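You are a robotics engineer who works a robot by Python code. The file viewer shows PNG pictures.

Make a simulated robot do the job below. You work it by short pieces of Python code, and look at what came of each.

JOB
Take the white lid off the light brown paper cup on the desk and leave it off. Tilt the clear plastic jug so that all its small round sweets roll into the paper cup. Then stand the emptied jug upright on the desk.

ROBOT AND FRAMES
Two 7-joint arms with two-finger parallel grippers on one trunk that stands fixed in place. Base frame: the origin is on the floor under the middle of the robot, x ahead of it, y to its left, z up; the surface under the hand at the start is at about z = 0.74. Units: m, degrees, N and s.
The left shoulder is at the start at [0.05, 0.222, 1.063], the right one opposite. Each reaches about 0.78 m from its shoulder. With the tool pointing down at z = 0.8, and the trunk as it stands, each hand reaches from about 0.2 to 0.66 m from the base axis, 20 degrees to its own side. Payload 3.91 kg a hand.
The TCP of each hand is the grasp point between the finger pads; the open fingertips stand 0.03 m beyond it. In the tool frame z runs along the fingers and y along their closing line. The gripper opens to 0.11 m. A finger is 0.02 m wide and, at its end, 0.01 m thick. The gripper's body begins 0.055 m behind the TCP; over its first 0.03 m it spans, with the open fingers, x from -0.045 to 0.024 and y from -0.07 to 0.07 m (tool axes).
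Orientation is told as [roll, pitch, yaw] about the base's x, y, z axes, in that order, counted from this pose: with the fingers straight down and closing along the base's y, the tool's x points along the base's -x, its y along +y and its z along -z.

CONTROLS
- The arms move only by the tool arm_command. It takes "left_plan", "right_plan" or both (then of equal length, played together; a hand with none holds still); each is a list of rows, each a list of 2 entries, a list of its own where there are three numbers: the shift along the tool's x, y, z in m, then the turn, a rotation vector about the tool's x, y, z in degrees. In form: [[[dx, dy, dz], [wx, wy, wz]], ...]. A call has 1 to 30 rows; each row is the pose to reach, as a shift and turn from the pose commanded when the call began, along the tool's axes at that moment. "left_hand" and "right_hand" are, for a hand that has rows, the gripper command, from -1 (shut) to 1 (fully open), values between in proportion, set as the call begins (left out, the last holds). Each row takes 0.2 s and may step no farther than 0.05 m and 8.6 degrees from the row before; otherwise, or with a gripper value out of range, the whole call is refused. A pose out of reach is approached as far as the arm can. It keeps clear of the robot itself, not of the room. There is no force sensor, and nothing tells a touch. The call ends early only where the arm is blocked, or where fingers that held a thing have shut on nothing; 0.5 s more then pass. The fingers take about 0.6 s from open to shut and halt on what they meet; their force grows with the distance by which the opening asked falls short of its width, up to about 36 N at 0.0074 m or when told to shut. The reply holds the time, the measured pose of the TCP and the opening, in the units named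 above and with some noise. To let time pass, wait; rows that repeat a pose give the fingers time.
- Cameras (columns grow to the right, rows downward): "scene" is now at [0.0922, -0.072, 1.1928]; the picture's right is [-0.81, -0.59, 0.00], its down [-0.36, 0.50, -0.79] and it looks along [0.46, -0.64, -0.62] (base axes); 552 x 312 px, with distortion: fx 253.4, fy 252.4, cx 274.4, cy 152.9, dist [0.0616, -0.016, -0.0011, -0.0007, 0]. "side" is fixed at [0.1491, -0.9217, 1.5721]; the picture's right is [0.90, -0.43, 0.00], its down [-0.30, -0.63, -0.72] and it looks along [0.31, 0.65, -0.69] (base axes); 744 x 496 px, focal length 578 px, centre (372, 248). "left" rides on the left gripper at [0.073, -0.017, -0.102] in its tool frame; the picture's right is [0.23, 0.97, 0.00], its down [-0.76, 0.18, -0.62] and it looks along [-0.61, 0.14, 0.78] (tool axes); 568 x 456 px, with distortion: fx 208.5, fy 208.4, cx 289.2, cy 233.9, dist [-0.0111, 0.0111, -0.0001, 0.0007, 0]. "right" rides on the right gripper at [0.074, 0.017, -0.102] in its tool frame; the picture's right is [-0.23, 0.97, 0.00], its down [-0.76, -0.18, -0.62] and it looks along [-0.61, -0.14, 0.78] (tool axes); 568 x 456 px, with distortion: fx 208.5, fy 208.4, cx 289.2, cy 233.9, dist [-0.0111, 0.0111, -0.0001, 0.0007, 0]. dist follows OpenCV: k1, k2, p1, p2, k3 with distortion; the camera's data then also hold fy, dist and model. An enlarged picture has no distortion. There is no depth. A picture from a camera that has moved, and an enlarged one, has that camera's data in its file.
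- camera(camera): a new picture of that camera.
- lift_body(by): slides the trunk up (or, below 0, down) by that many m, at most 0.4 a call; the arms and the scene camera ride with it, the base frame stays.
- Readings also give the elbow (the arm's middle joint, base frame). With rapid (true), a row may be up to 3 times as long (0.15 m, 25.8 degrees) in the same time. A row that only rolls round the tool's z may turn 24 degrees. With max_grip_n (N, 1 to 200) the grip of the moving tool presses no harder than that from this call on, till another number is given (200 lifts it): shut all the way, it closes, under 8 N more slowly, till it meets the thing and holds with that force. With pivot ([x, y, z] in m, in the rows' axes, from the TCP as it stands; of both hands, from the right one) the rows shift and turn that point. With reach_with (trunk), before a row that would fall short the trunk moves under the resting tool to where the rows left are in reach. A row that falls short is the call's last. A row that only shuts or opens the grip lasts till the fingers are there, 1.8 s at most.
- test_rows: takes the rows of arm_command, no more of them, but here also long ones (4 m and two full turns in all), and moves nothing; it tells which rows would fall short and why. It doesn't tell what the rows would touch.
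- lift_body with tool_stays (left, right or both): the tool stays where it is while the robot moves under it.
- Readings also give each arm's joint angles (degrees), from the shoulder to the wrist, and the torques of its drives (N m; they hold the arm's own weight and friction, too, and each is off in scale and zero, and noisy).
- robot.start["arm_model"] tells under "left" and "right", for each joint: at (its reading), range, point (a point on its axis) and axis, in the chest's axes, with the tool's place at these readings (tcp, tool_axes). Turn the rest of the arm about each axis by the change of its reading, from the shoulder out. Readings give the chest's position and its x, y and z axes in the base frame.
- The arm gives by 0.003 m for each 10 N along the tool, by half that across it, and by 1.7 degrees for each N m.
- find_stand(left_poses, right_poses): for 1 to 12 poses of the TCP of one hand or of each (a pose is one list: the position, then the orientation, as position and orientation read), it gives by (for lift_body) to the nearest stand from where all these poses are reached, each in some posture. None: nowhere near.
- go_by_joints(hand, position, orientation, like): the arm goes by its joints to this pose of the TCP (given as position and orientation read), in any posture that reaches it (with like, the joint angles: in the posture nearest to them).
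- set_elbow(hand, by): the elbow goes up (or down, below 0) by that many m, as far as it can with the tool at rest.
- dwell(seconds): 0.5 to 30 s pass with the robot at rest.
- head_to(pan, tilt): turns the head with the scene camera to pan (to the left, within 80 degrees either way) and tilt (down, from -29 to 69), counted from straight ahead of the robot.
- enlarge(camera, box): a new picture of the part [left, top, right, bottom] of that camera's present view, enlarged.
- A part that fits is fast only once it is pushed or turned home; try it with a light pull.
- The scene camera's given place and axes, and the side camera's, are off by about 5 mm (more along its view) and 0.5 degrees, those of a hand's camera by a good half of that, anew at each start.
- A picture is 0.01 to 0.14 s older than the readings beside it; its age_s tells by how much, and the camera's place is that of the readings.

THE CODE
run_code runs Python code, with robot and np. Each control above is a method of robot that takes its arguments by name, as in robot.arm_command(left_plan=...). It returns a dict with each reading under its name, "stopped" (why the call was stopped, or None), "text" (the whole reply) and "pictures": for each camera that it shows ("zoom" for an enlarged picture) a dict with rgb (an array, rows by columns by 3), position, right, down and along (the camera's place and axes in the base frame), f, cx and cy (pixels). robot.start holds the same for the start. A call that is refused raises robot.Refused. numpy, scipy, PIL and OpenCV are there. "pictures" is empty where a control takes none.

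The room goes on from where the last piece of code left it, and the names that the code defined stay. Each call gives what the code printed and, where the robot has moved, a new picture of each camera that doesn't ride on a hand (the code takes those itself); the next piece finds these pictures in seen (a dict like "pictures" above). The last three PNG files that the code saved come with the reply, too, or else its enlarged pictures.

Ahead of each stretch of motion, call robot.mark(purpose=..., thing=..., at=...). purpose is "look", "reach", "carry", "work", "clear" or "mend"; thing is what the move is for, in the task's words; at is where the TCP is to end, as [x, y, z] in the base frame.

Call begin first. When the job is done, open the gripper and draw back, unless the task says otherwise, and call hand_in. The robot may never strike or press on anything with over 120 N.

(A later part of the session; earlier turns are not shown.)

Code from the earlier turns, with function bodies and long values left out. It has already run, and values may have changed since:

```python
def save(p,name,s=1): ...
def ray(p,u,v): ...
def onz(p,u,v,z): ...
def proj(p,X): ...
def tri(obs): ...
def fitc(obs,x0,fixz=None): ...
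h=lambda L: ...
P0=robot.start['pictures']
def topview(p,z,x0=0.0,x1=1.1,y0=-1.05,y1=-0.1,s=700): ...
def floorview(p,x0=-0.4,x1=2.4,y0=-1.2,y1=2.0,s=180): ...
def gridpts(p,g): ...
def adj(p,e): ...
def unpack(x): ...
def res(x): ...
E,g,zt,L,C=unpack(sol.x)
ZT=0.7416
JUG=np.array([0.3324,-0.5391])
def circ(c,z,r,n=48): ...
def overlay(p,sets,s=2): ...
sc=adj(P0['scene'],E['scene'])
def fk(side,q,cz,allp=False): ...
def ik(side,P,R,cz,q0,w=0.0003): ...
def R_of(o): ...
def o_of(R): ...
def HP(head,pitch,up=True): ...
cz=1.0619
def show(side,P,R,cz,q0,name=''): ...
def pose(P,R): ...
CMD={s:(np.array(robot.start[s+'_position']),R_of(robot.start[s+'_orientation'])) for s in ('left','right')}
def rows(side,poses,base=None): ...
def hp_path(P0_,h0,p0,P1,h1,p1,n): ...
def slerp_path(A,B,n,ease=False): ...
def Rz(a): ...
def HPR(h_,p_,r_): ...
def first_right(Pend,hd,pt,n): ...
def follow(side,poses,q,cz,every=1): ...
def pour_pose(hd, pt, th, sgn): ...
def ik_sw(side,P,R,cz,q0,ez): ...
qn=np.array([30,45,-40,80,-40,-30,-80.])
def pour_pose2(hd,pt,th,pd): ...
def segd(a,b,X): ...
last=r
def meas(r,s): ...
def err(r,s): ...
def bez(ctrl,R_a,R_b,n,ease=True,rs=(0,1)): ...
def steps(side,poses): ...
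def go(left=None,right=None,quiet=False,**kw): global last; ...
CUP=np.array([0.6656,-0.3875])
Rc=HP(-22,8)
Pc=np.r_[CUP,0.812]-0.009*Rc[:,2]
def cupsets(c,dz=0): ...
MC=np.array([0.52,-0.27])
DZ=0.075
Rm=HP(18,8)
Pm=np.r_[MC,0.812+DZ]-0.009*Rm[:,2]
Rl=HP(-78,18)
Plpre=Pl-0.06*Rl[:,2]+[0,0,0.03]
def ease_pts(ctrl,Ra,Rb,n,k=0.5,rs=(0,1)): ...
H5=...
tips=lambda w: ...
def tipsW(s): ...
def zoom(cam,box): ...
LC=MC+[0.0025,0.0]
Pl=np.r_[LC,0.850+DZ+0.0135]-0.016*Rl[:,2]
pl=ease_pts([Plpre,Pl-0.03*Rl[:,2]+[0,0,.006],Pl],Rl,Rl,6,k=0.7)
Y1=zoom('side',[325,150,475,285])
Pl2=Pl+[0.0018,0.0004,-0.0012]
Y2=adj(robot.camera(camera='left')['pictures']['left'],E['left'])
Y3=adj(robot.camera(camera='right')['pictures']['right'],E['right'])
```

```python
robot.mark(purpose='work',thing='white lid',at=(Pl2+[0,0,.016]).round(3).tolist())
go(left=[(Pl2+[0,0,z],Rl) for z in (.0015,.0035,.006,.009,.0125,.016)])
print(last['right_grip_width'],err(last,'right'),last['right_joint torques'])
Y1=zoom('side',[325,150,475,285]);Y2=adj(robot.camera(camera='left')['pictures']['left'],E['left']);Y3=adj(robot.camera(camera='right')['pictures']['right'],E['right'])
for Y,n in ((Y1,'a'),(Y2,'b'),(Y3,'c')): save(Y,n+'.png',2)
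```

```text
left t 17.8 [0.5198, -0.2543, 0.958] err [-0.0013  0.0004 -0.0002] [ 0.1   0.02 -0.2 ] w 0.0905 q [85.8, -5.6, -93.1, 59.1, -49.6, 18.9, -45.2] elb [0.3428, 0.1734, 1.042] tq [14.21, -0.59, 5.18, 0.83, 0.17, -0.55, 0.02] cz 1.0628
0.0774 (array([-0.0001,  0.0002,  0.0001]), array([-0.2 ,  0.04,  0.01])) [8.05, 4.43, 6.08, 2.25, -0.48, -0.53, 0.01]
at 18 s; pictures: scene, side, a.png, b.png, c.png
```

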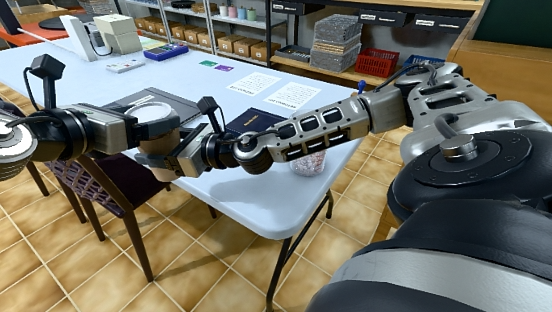

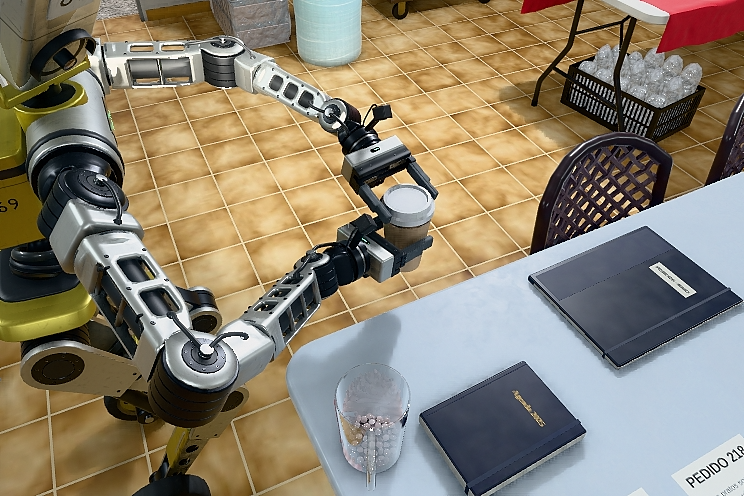

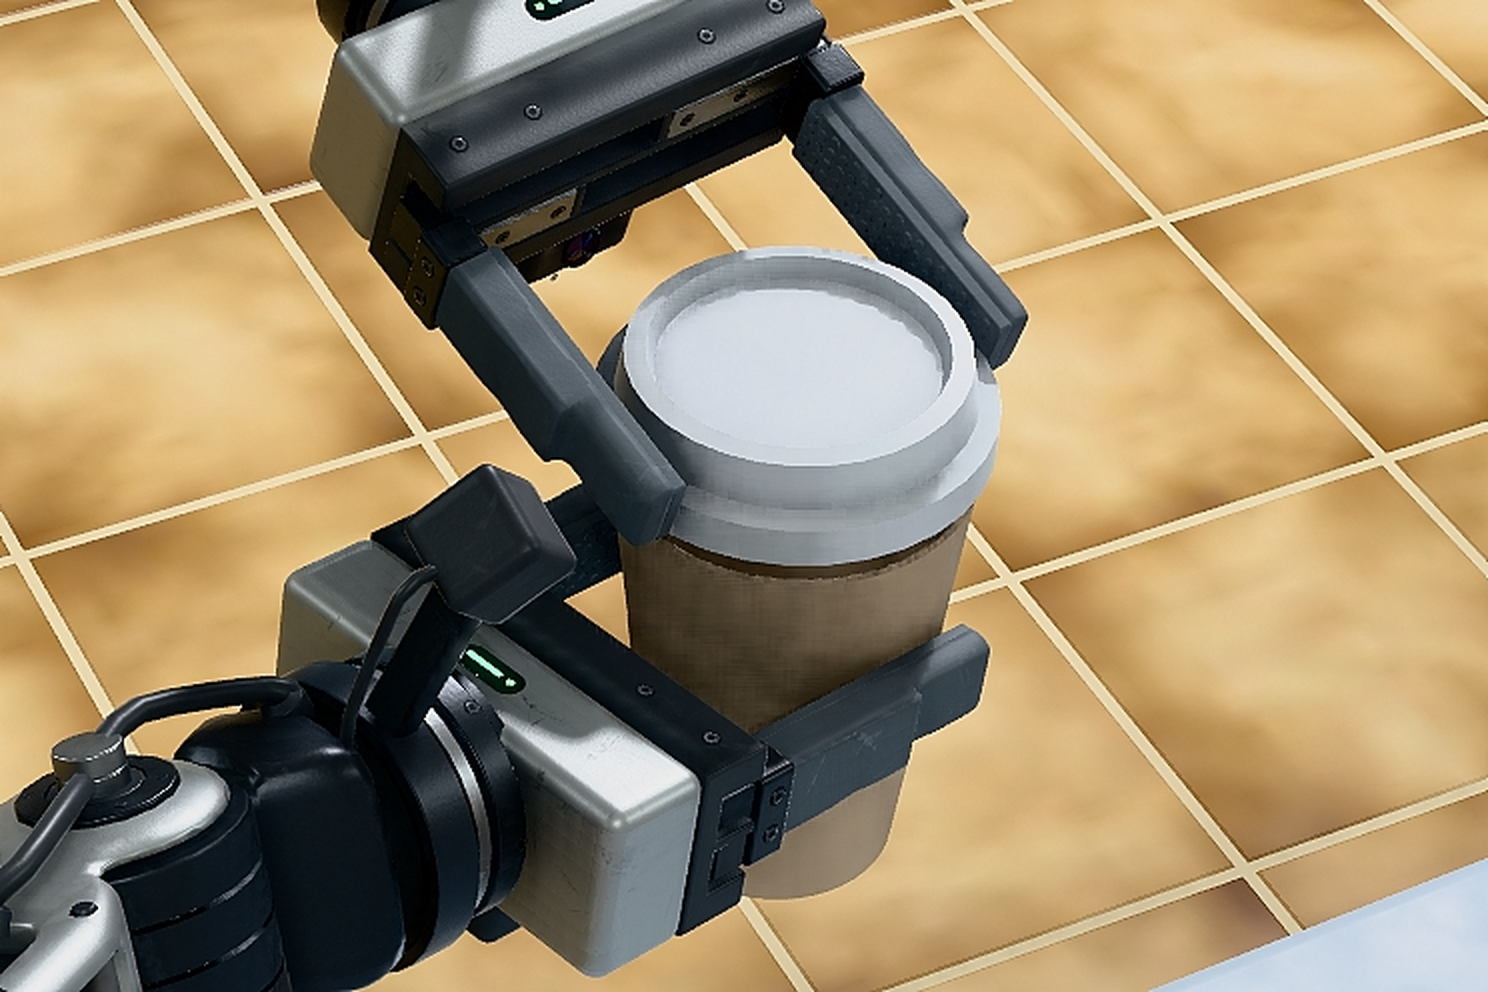

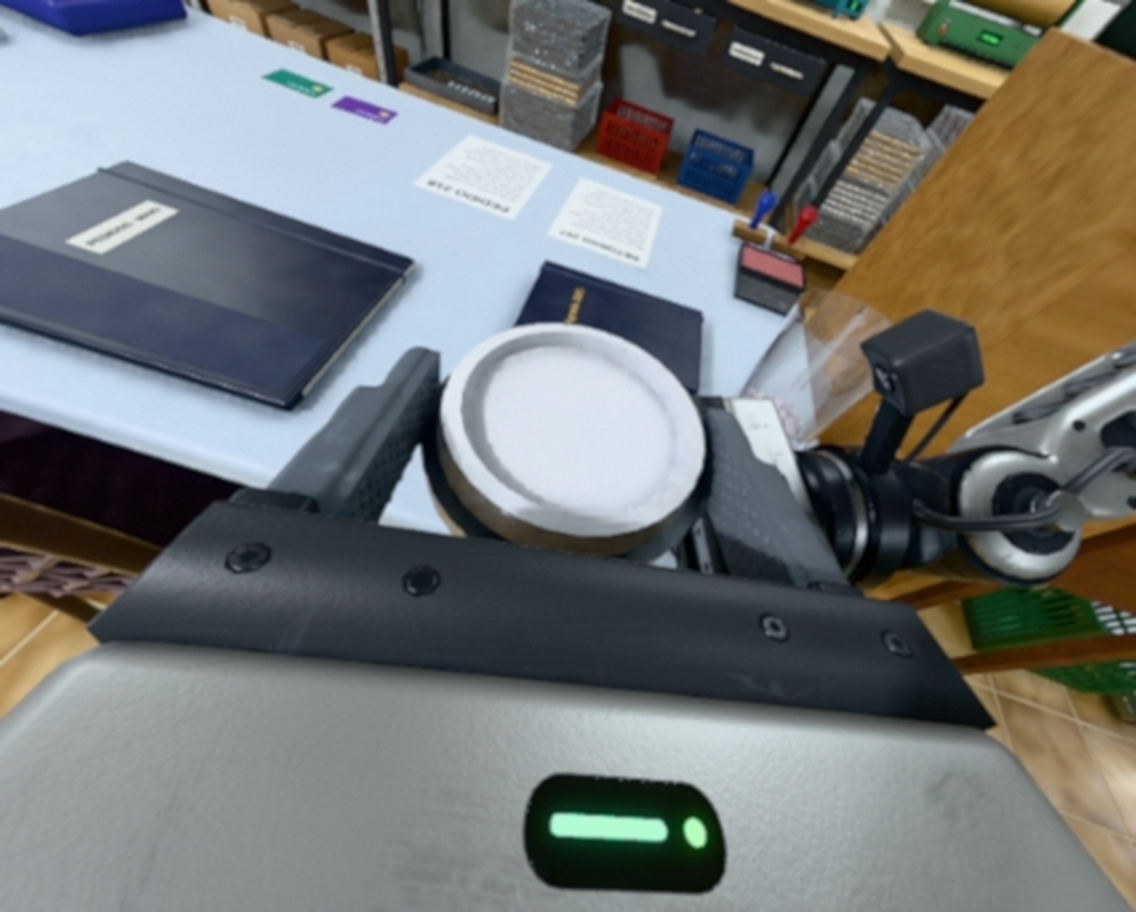

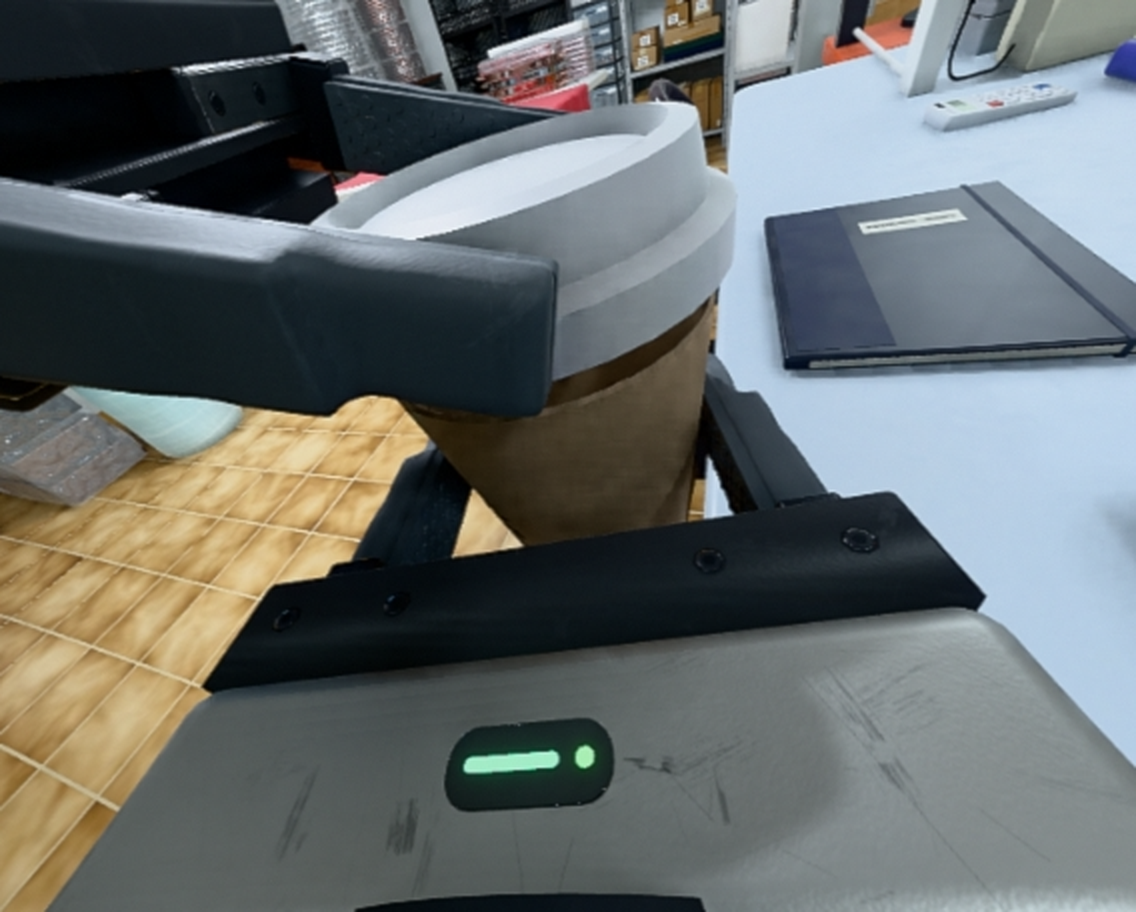

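```python
N=16
Pw=np.array([.45,-.125,.965])
pl=ease_pts([CMD['left'][0],CMD['left'][0]+[0,.02,.03],Pw+[.05,-.03,.02],Pw],Rl,Rl,11,k=0.6); pl+= [pl[-1]]*(N-11)
dense=bez([Pm,Pm+[.05,-.05,-.008],Pc+[0,0,.06],Pc],Rm,Rc,600,ease=False,rs=(0.05,0.85))
t=np.arange(1,N+1)/N; u=t-0.95*np.sin(2*np.pi*t)/(2*np.pi)
pr=[dense[max(0,int(round(x*600))-1)] for x in u]
print(steps('left',pl),steps('right',pr),[round(p[0][2]-Pc[2],4) for p in pr[-5:]])
t=robot.test_rows(left_plan=rows('left',pl),right_plan=rows('right',pr))['text']; print(t)
if t.startswith('every'):
    robot.mark(purpose='carry',thing='paper cup',at=Pc.round(3).tolist())
    go(left=pl,right=pr)
    Y1=zoom('side',[455,225,575,335]);Y2=adj(robot.camera(camera='left')['pictures']['left'],E['left']);Y3=zoom('right',[170,90,400,290])
    S=[circ(CUP,.860,.043),circ(CUP,ZT,.030)]
    for Y,n in ((Y1,'a'),(Y2,'b'),(Y3,'c')): save(overlay(Y,S),n+'.png')
```

```text
(np.float64(0.023), np.float64(0.0)) (np.float64(0.0256), np.float64(6.0)) [np.float64(0.0201), np.float64(0.0102), np.float64(0.0039), np.float64(0.0011), np.float64(0.0)]
every row is in reach
left t 21.4 [0.4488, -0.1247, 0.9662] err [-0.0012  0.0003  0.0012] [ 0.1  -0.01 -0.2 ] w 0.0905 q [99.5, 22.3, -108.5, 101.5, -51.7, 2.3, -32.8] elb [0.3311, 0.3159, 1.1056] tq [12.05, -0.12, 6.11, -0.25, -0.04, -0.75, -0.01] cz 1.0632
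right t 21.4 [0.6574, -0.3837, 0.8139] err [0.0001 0.0005 0.0006] [-0.05 -0.2  -0.  ] w 0.0774 q [55.6, 45.8, -78.1, 72.7, -25.6, -49.3, -71.0] elb [0.2351, -0.4189, 0.9411] tq [11.54, 3.96, 4.75, 1.79, -0.4, -0.42, -0.06] cz 1.0632
at 21 s; pictures: scene, side, a.png, b.png, c.png
```

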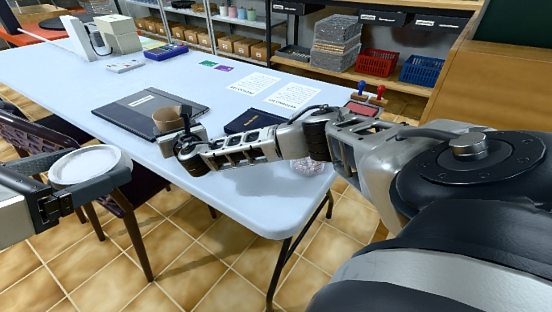

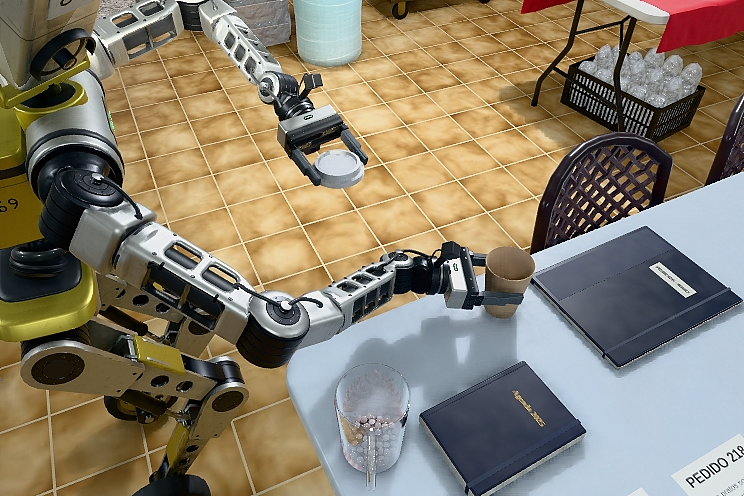

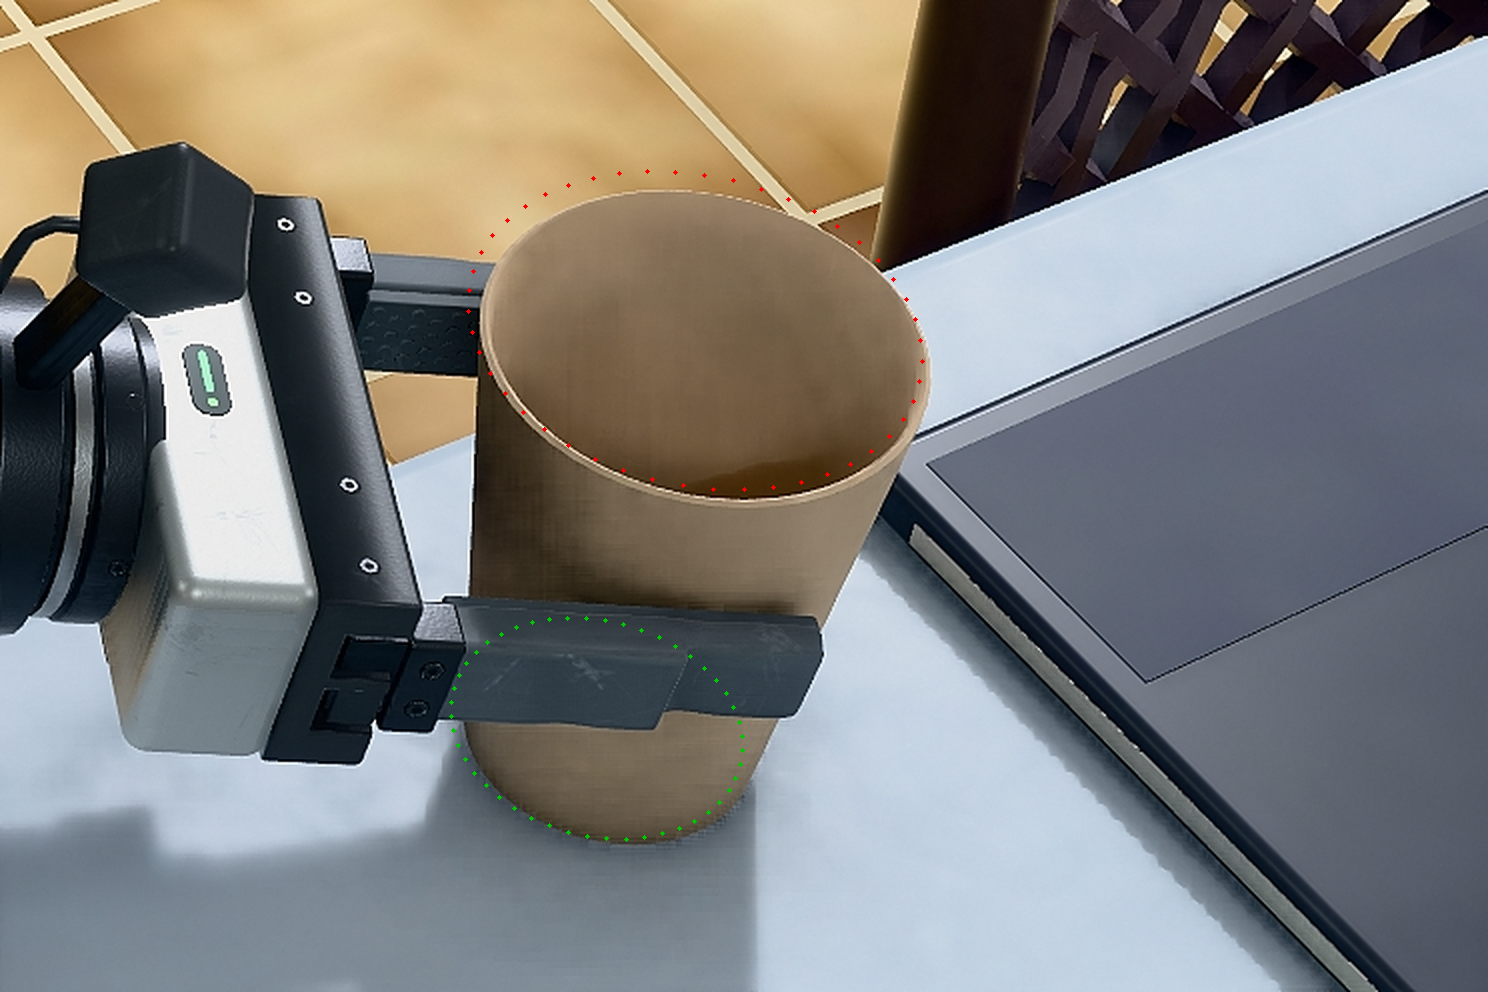

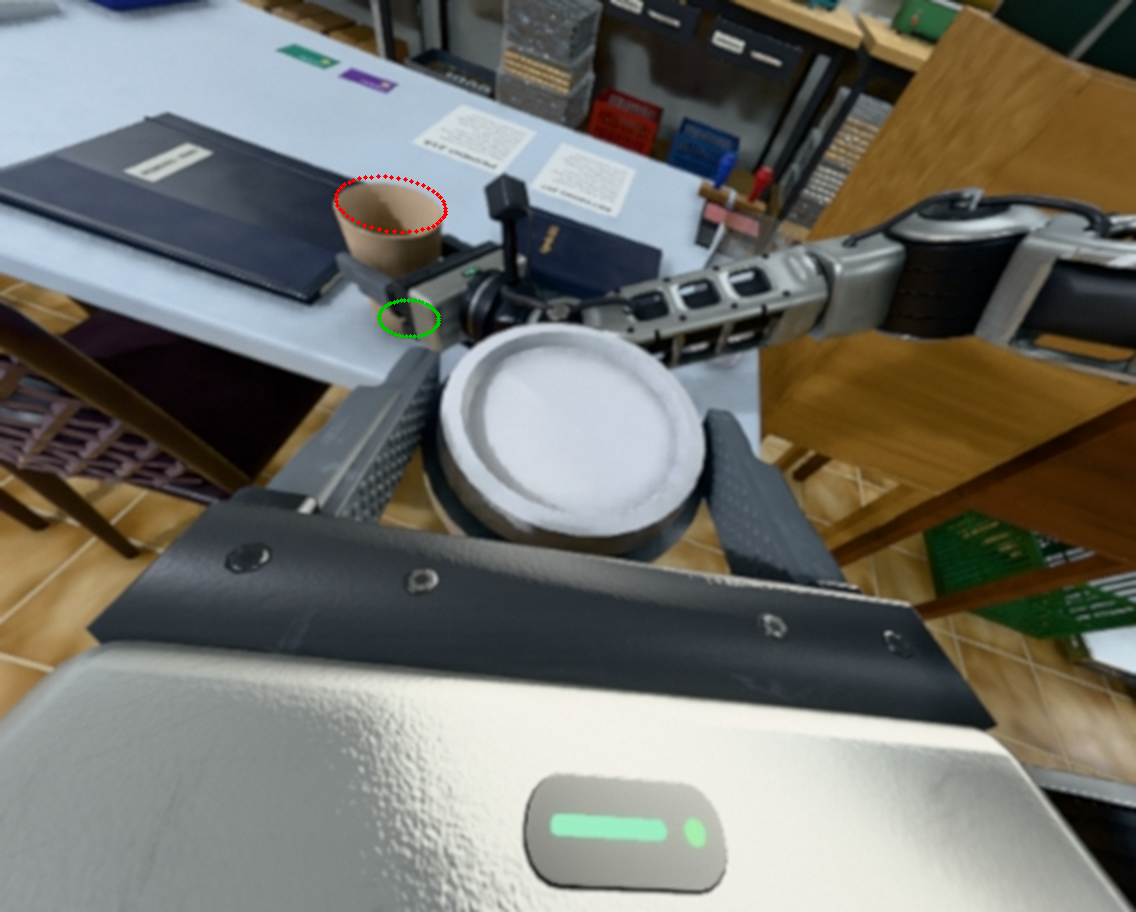

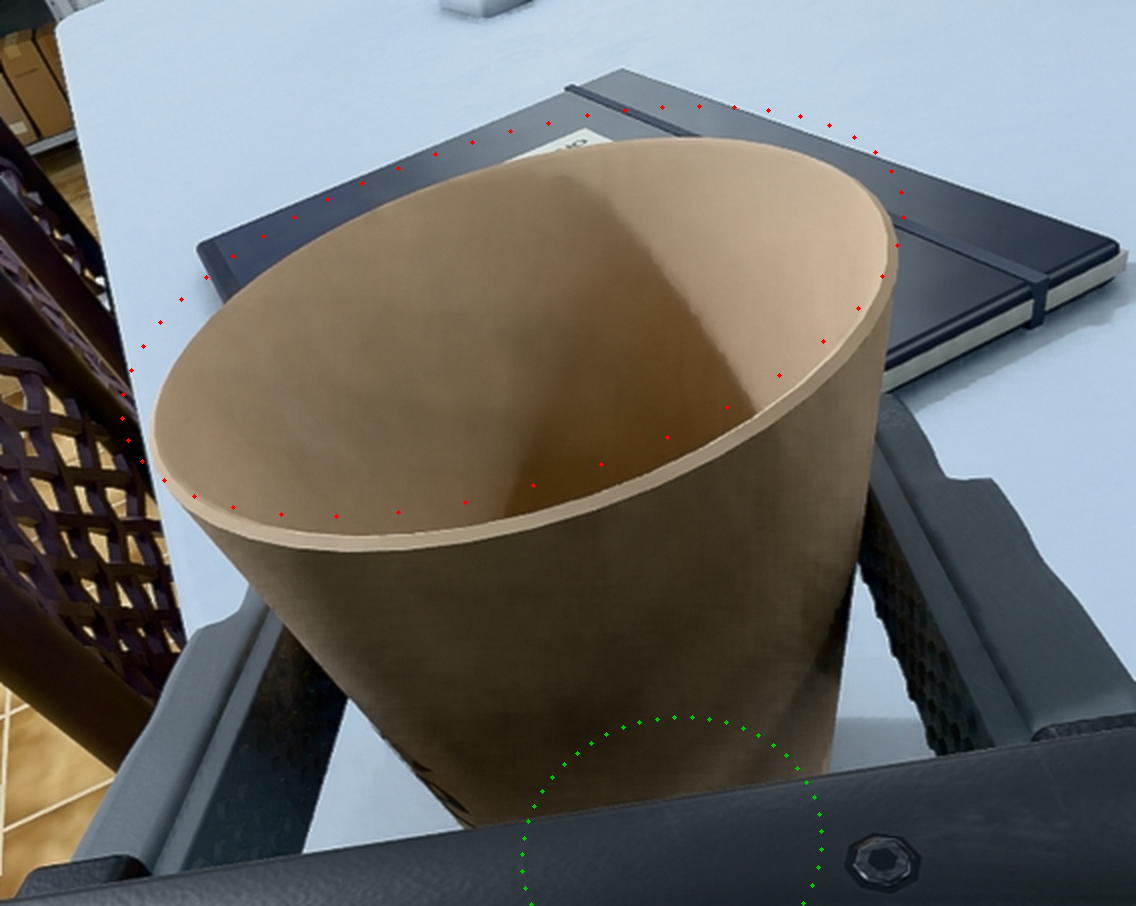

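```python
print('wood corner',tri([(adj(H5,E['left']),997/2,60/2),(Y2,967/2,9/2),(sc,471,19)]))
print('wood feet',onz(adj(P0['right'],E['right']),220,45,0),onz(adj(P0['right'],E['right']),148,65,0))
Rw=HP(-45,10); Pwr=np.array([.53,-.53,.95])
pr=ease_pts([Pc,Pc-0.10*Rc[:,2]+[0,0,.01],Pc-0.11*Rc[:,2]+[0,0,.14],Pwr],Rc,Rw,12,rs=(0.3,1))
for hd,lid in ((-85,[.34,-.37]),(-85,[.33,-.375]),(-80,[.33,-.37]),(-80,[.34,-.37]),(-88,[.32,-.375]),(-82,[.35,-.365]),(-82,[.32,-.38])):
    R=HP(hd,18); P=np.r_[lid,ZT+0.0135]-0.016*R[:,2]
    pl=ease_pts([Pw,[.38,-.24,.86],P+[0,0.02,.07],P],Rl,R,14)
    print(hd,lid,robot.test_rows(left_plan=rows('left',[CMD['left']]*12+pl),right_plan=rows('right',pr+[pr[-1]]*14))['text'][:200])
```

```text
wood corner (array([ 0.1346, -1.0576,  1.0273]), [0.0066, 0.0029, 0.0094])
wood feet [ 0.1177 -0.6906  0.    ] [ 0.1084 -1.0663  0.    ]
-85 [0.34, -0.37] every row is in reach
-85 [0.33, -0.375] left hand would fall short: row 26 (row 26: the arm would meet the robot's body; short by 0.009 m and 0.0 degrees; the last pose is in reach with the trunk moved by -0.05 m; with reach_with the robot 
-80 [0.33, -0.37] every row is in reach
-80 [0.34, -0.37] left hand would fall short: row 26 (row 26: the arm would meet the robot's body; short by 0.007 m and 0.0 degrees; the last pose is in reach with the trunk moved by -0.05 m; with reach_with the robot 
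-88 [0.32, -0.375] left hand would fall short: row 26 (row 26: the arm would meet the robot's body; short by 0.005 m and 0.0 degrees; the last pose is in reach with the trunk moved by -0.05 m; with reach_with the robot 
-82 [0.35, -0.365] every row is in reach
-82 [0.32, -0.38] left hand would fall short: row 25, 26 (row 25: the arm would meet the robot's body; short by 0.005 m and 0.0 degrees; the last pose is in reach with the trunk moved by -0.05 m; with reach_with the ro
at 21 s; pictures: scene, side
```

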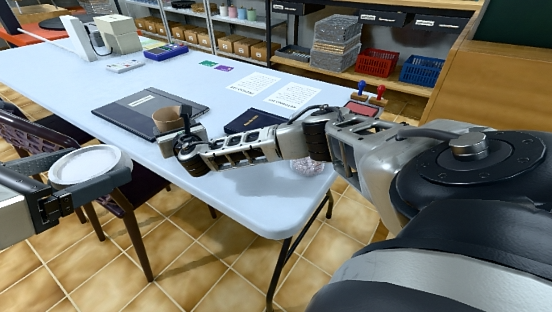

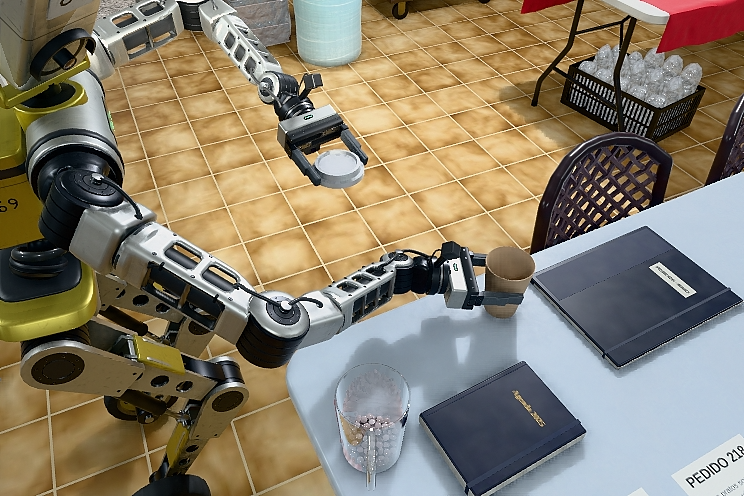

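```python
W1=zoom('left',[340,0,568,370]); save(W1,'a.png',2)
for u,v in ((783,466),(798,478),(830,562),(918,610)): print(u,v,onz(Y2,u/2,v/2,0))
pR=adj(P0['right'],E['right'])
for u,v in ((0,140),(130,140),(330,75),(325,0),(195,0),(435,75),(440,98)):
    o,d=ray(pR,u/2,v/2); print(u,v,[ (o+d*(x-o[0])/d[0]).round(3) for x in (0.125,)])
for u,v in ((967,9),(760,350),(1136,400),(1136,95),(1000,470)):
    o,d=ray(Y2,u/2,v/2); print(u,v,(o+d*(0.125-o[0])/d[0]).round(3))
```

```text
783 466 [-0.2747 -1.1028  0.    ]
798 478 [-0.3316 -1.0728  0.    ]
830 562 [-0.4291 -0.7798  0.    ]
918 610 [-0.7163 -0.7223  0.    ]
0 140 [array([ 0.125, -1.105,  0.636])]
130 140 [array([ 0.125, -1.083,  0.475])]
330 75 [array([ 0.125, -0.728,  0.487])]
325 0 [array([ 0.125, -0.599,  0.741])]
195 0 [array([ 0.125, -0.671,  0.82 ])]
435 75 [array([ 0.125, -0.635,  0.246])]
440 98 [array([ 0.125, -0.709, -0.053])]
967 9 [ 0.125 -1.089  1.029]
760 350 [ 0.125 -0.919  0.512]
1136 400 [ 0.125 -0.333  0.942]
1136 95 [ 0.125 -0.596  1.033]
1000 470 [ 0.125 -0.33   0.862]
at 21 s; pictures: a.png
```

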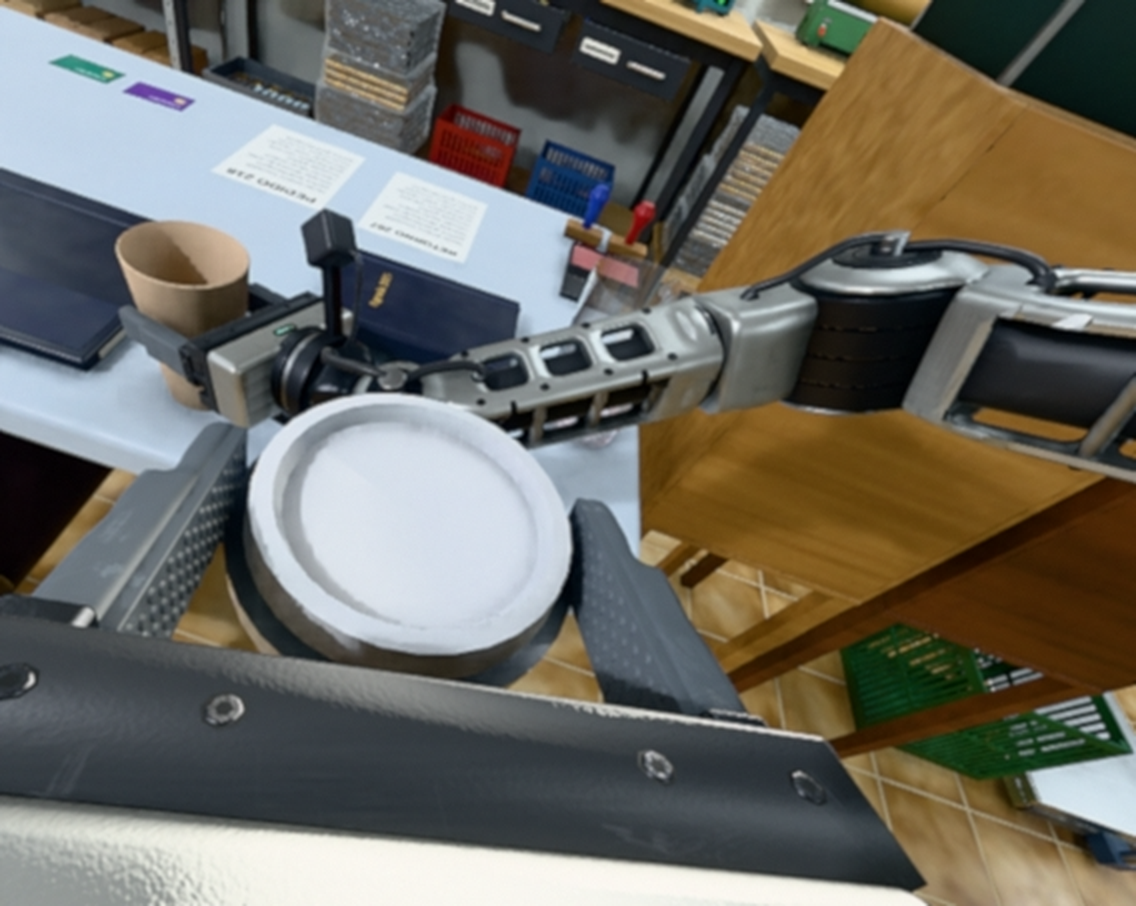

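```python
def vline(obs):
    A=[];b=[]
    for p,u,v in obs:
        o,d=ray(p,u,v); n=np.array([-d[1],d[0]]);n/=np.linalg.norm(n);A.append(n);b.append(n@o[:2])
    return np.linalg.lstsq(np.array(A),np.array(b),rcond=None)[0]
h5=adj(H5,E['left'])
print(vline([(h5,885/2,578/2),(h5,1130/2,468/2),(Y2,832/2,553/2),(Y2,1130/2,384/2)]))
for dz in (0,0.06):
 for hj in (-70,-78):
  for pt in (10,16):
    Rj=HP(hj,pt); Pj=np.r_[JUG,0.824+dz]-0.008*Rj[:,2]
    seq=pr[2::3]+[(Pwr+[0,0,dz],Rw),(Pj-0.03*Rj[:,2]+[0.02,0,.10],Rj),(Pj-0.03*Rj[:,2]+[0,0,.075],Rj),(Pj,Rj),(Pj+[0.02,0,.06],Rj)]
    print(dz,hj,pt,robot.test_rows(right_plan=rows('right',seq))['text'][:200])
    for sw in (45,70): print('   ',ik_sw('right',seq[-3][0],Rj,cz,qn,sw)[:2])
```

```text
[-0.1893 -0.619 ]
0 -70 10 every row is in reach
    (array([ -17.3072,   36.9558,   12.2554,  134.8131,  -37.3213,  -93.7132,
       -114.4353]), array([-0.0013, -0.4045,  0.8314]))
    (array([ -22.6129,   59.4044,    5.7621,  134.8163,  -24.8735, -105.9113,
        -94.1592]), array([ 0.0108, -0.4794,  0.9159]))
0 -70 16 every row is in reach
    (array([ -14.816 ,   38.8042,   14.6368,  136.2197,  -28.5395,  -98.5186,
       -117.4164]), array([ 0.0102, -0.4126,  0.8357]))
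    (array([ -22.4487,   61.1318,   10.3291,  136.2234,  -14.8406, -107.311 ,
        -95.0379]), array([ 0.0145, -0.4846,  0.9244]))
0 -78 10 every row is in reach
    (array([  -9.0206,   39.306 ,    4.8792,  130.1481,  -40.9445, -104.2055,
       -112.885 ]), array([ 0.0338, -0.412 ,  0.8323]))
    (array([  -8.3828,   61.601 ,   -7.0017,  130.1531,  -23.6574, -116.6161,
        -92.2048]), array([ 0.0487, -0.4828,  0.9168]))
0 -78 16 every row is in reach
    (array([  -6.6605,   40.8827,    7.0267,  131.5851,  -32.8143, -108.2376,
       -114.9728]), array([ 0.0438, -0.4188,  0.8376]))
    (array([  -7.9179,   63.2994,   -3.0796,  131.5908,  -14.0841, -117.5596,
        -91.9777]), array([ 0.0512, -0.4876,  0.9257]))
0.06 -70 10 every row is in reach
    (array([  -9.8509,   42.0951,   15.784 ,  139.6366,  -29.9918, -101.7591,
       -123.4407]), array([ 0.0318, -0.4257,  0.8445]))
    (array([ -19.8295,   64.4719,   14.303 ,  139.6399,  -15.5962, -111.0878,
       -100.6188]), array([ 0.0262, -0.4929,  0.9388]))
0.06 -70 16 every row is in reach
    (array([  -6.1694,   44.5371,   17.5905,  139.8851,  -21.3235, -107.6233,
       -125.209 ]), array([ 0.0466, -0.4352,  0.8531]))
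    (array([ -18.8367,   66.6233,   18.6532,  139.8891,   -4.8132, -113.0851,
       -100.4912]), array([ 0.0317, -0.4979,  0.9495]))
0.06 -78 10 every row is in reach
    (array([  -1.1784,   43.5867,    7.2495,  134.6749,  -36.0328, -110.7345,
       -122.5061]), array([ 0.0655, -0.4292,  0.8476]))
    (array([  -3.0814,   66.2608,   -1.7147,  134.6803,  -16.6985, -121.2671,
        -99.2181]), array([ 0.0635, -0.4944,  0.9406]))
0.06 -78 16 every row is in reach
    (array([   2.3717,   45.5678,    8.751 ,  135.0212,  -27.934 , -115.7694,
       -123.7169]), array([ 0.0783, -0.4368,  0.8566]))
    (array([  -1.2934,   68.216 ,    1.3928,  135.0275,   -6.3082, -122.7855,
        -98.0521]), array([ 0.0675, -0.4988,  0.9514]))
at 21 s; pictures: scene, side
```

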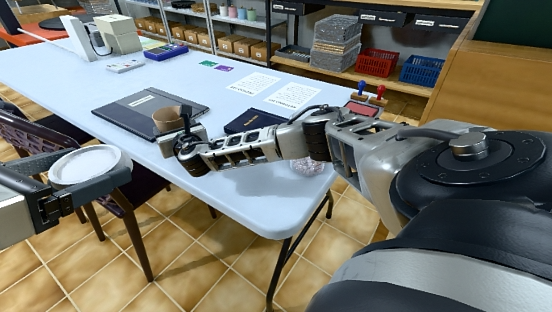

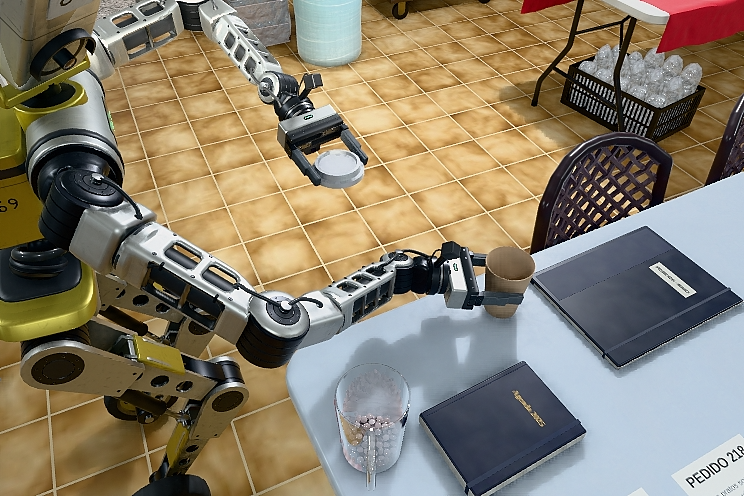

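```python
def box(x,y,z,s=0.005):
    g=np.array(np.meshgrid(*[np.linspace(a,b,max(2,int((b-a)/s)+1)) for a,b in (x,y,z)])).reshape(3,-1).T; return g
def handpts(w=0.11,side='right'):
    L=[]
    for sg in (-1,1):
        for (th,z0,z1) in ((.010,.005,.03),(.015,-.045,.005),(.019,-.06,-.045)):
            b=box((-.0105,.0105),(w/2,w/2+th),(z0,z1),0.004); b[:,1]*=sg; L.append(b)
    L+=[box((-.024,.024),(-.062,.062),(-.105,-.055),.01),box((-.046,-.024),(-.025,.025),(-.11,-.06),.01),box((-.045,.045),(-.04,.04),(-.225,-.105),.015),box((.06,.10),(0,.04) if side=='right' else (-.04,0),(-.135,-.09),.01)]
    return np.vstack(L)
def cyl_d(X,c,z0,z1,r0,r1):
    zc=np.clip(X[:,2],z0,z1); dr=np.hypot(X[:,0]-c[0],X[:,1]-c[1])-(r0+(r1-r0)*(zc-z0)/(z1-z0)); dz=X[:,2]-z1
    return np.where((dr>0)&(dz>0),np.hypot(dr,dz),np.maximum(dr,dz)).min()
def densify(side,poses,k=4):
    L=[CMD[side]]+list(poses); return [p for a,b in zip(L,L[1:]) for p in slerp_path(a,b,k)]
def clear(side,poses,w=0.11):
    Hp=handpts(w,side); D=[(cyl_d(p+Hp@r.T,CUP,ZT,.858,.03,.043),cyl_d(p+Hp@r.T,JUG,ZT,.882,.0456,.0513),(p+Hp@r.T)[:,2].min()) for p,r in densify(side,poses)]
    return np.array(D).min(0)
CUP=np.array([.6668,-.3885])
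Pwr=np.array([.51,-.52,.955])
pr=ease_pts([Pc,Pc-0.06*Rc[:,2]+[0,0,.03],Pc-0.09*Rc[:,2]+[0,0,.13],Pwr],Rc,Rw,11,k=0.7,rs=(0.3,1))
print(steps('right',pr),clear('right',pr))
if clear('right',pr)[0]>0.008:
    robot.mark(purpose='clear',thing='paper cup',at=Pwr.tolist())
    go(right=[CMD['right']],right_hand=1)
    go(right=pr)
    Y1=zoom('side',[455,225,575,335]);Y3=zoom('scene',[135,90,215,165]);Y2=zoom('left',[150,75,250,185])
    S=[circ(CUP,.857,.0425),circ(CUP,ZT,.030)]
    for Y,n in ((Y1,'a'),(Y2,'b'),(Y3,'c')): save(overlay(Y,S),n+'.png')
    CUPZ=(Y1,Y2,Y3)
```

```text
(np.float64(0.0442), np.float64(5.06)) [0.012  0.067  0.7773]
right t 22.1 [0.6582, -0.3851, 0.8117] err [ 0.0009 -0.0009 -0.0016] [-0.02 -0.1   0.2 ] w 0.1098 q [55.6, 45.8, -78.1, 72.3, -25.7, -49.1, -70.8] elb [0.2352, -0.4222, 0.9419] tq [13.32, 2.94, 5.35, 1.85, -0.73, -0.48, 0.0] cz 1.0632
right t 24.6 [0.5107, -0.5202, 0.9538] err [ 0.0007 -0.0002 -0.0012] [-0.3   0.01  0.12] w 0.1098 q [58.2, 78.6, -69.0, 108.4, -1.0, -73.2, -85.0] elb [0.1213, -0.508, 1.0311] tq [8.03, 5.09, 6.24, 1.03, -1.01, -0.19, 0.01] cz 1.0632
at 25 s; pictures: scene, side, a.png, b.png, c.png
```

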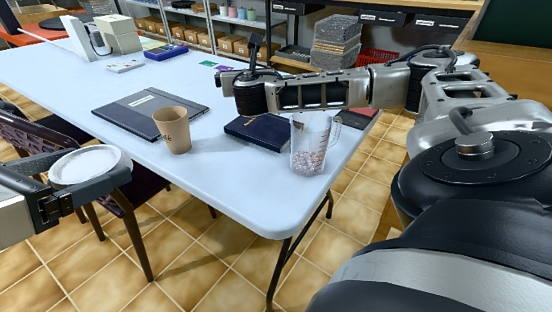

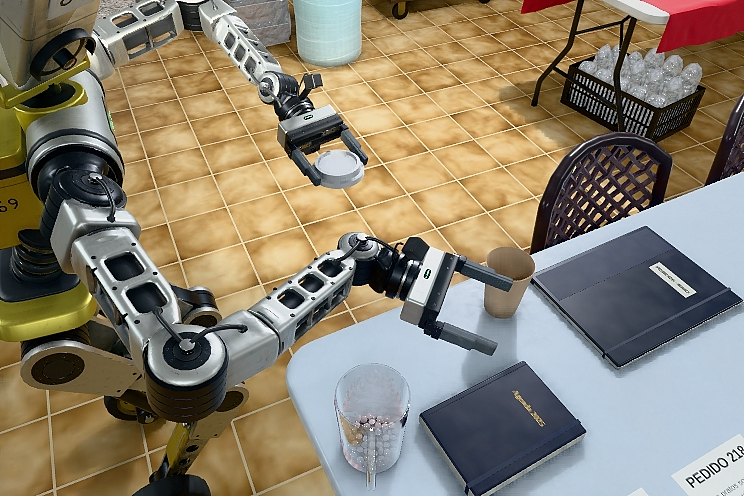

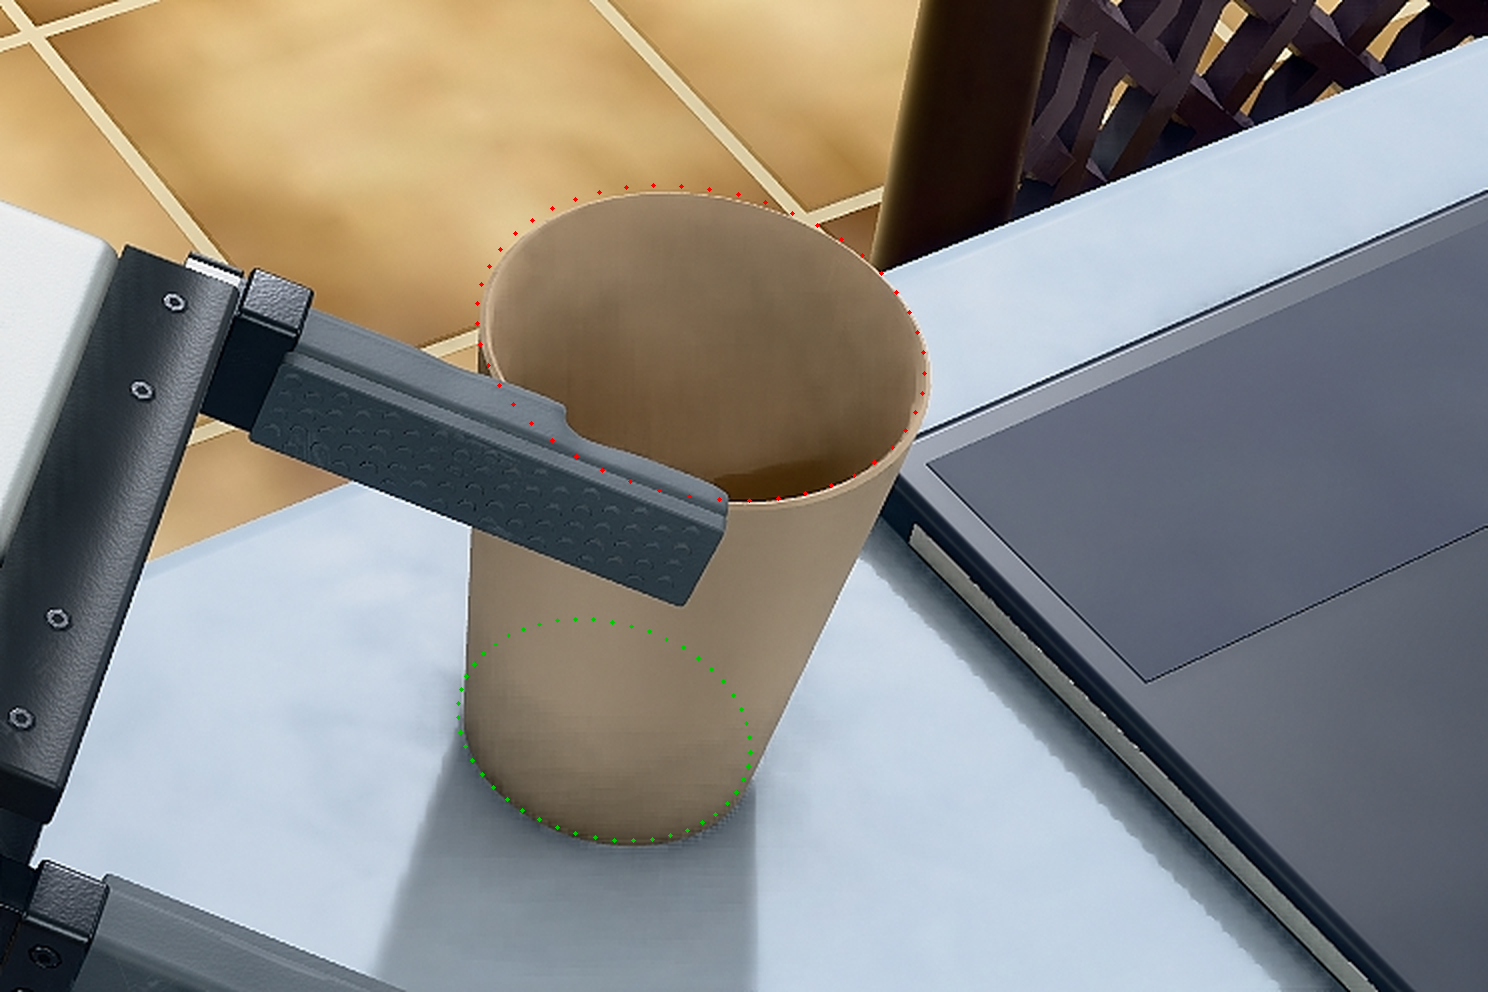

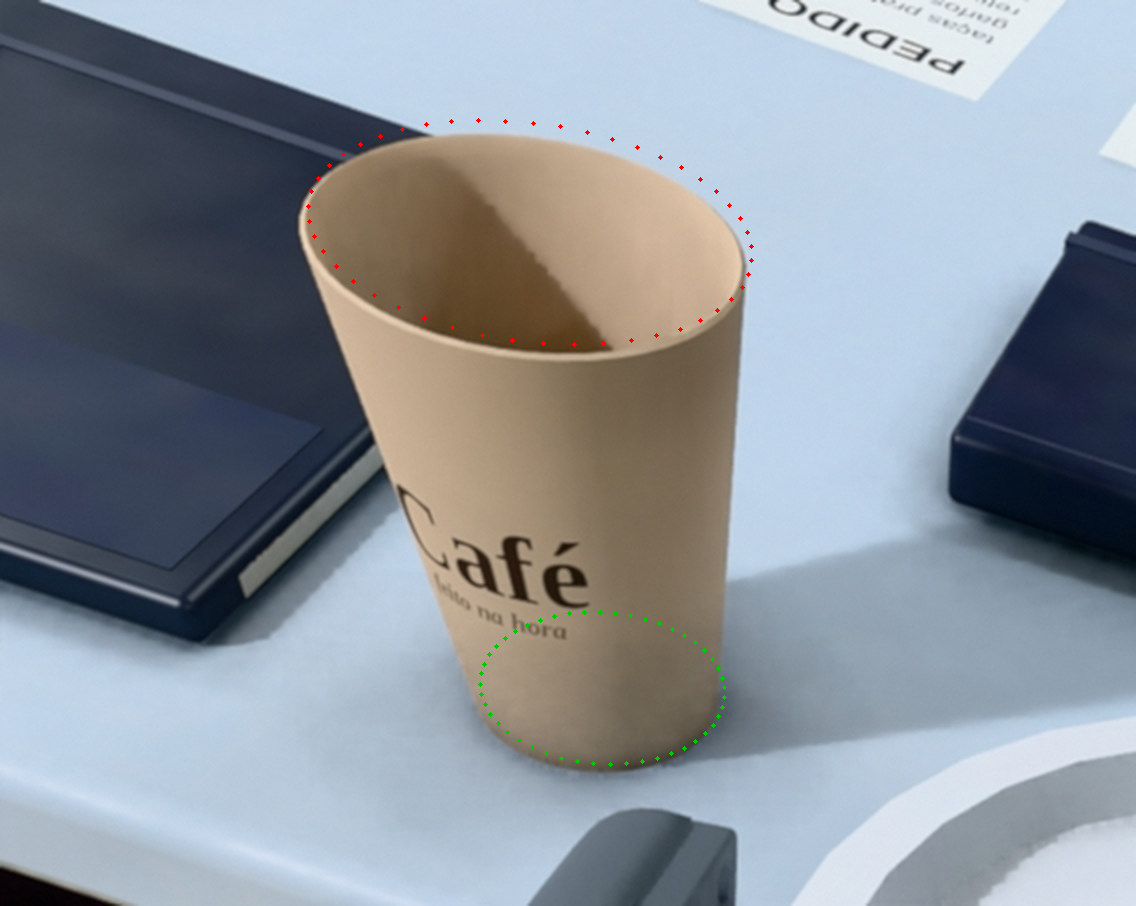

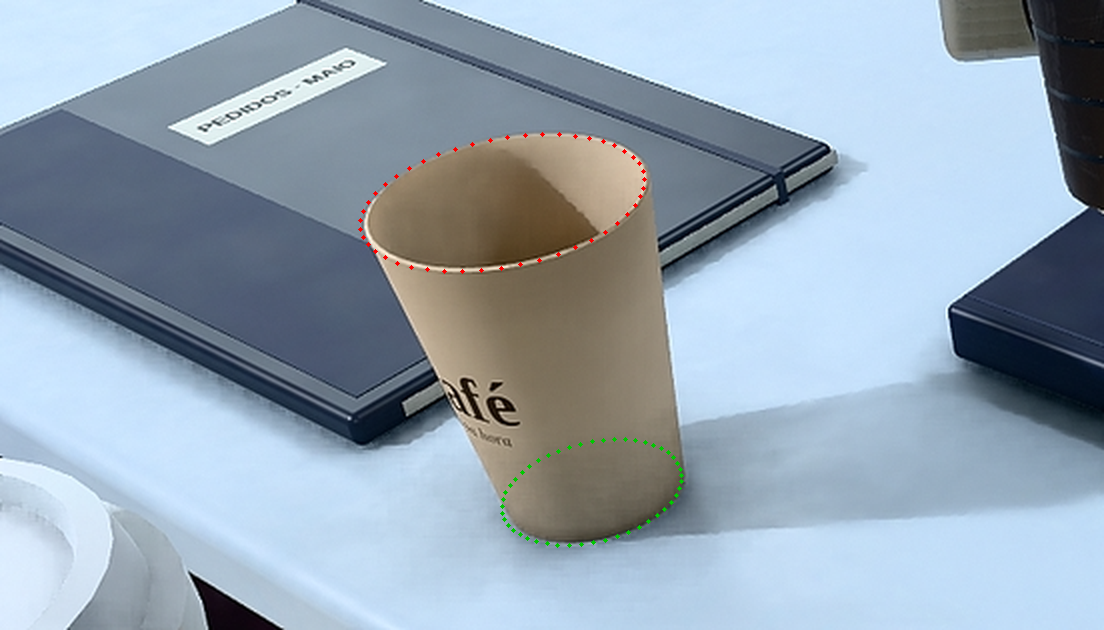

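```python
CUP=np.array([.6672,-.3892]); ZR=0.8565; RC=0.0425
LID=np.array([.372,-.372]); Rd=HP(-80,18); Pd=np.r_[LID,ZT+0.0135]-0.016*Rd[:,2]
robot.mark(purpose='carry',thing='white lid',at=Pd.round(3).tolist())
before=last
last=robot.lift_body(by=-0.065,tool_stays='right'); print(last['text'])
dzb=last['chest position'][2]-before['chest position'][2]
CMD['left']=(CMD['left'][0]+[0,0,dzb],CMD['left'][1]); print(dzb,err(last,'left'),err(last,'right'))
for hd,lid in ((-80,[.372,-.372]),(-80,[.372,-.38]),(-75,[.39,-.372]),(-75,[.41,-.37]),(-80,[.39,-.375])):
    R=HP(hd,18); P=np.r_[lid,ZT+0.0135]-0.016*R[:,2]
    pl=ease_pts([CMD['left'][0],[.41,-.24,.83],P+[0,0.0,.05],P],Rl,R,14)
    print(hd,lid,robot.test_rows(left_plan=rows('left',pl))['text'][:200])
```

```text
time: 26.2
left_position: [0.4475, -0.1246, 0.9008]
left_orientation: [-0.1, 71.9, 101.6]
left_grip_width: 0.0905
left_joint angles: [100.1, 22.1, -109.0, 101.5, -43.0, 2.0, -40.9]
left_joint torques: [12.42, -0.01, 6.09, -0.46, -0.09, -0.6, 0.02]
left_elbow: [0.3281, 0.3156, 1.0383]
right_position: [0.5092, -0.5194, 0.9549]
right_orientation: [1.3, 80.2, 136.5]
right_grip_width: 0.1098
right_joint angles: [68.2, 80.2, -67.7, 110.6, 7.6, -75.1, -95.0]
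right_joint torques: [8.28, 3.97, 6.5, 0.76, -1.06, -0.06, 0.03]
right_elbow: [0.1162, -0.5116, 0.9773]
trunk travel left (down, up): [-0.24, 0.243]
chest position: [-0.0001, -0.0002, 0.9975]
chest axes: [[1.0, 0.0, 0.0], [0.0, 1.0, 0.0], [0.0, 0.0, 1.0]]
head pan, tilt: [-54.1, 38.2]
-0.06569999999999987 (array([-0.0025,  0.0004,  0.0015]), array([ 0.1 , -0.01, -0.3 ])) (array([-0.0008,  0.0006, -0.0001]), array([-0.3 ,  0.01,  0.22]))
-80 [0.372, -0.372] every row is in reach
-80 [0.372, -0.38] every row is in reach
-75 [0.39, -0.372] every row is in reach
-75 [0.41, -0.37] every row is in reach
-80 [0.39, -0.375] every row is in reach
at 26 s; pictures: scene, side
```

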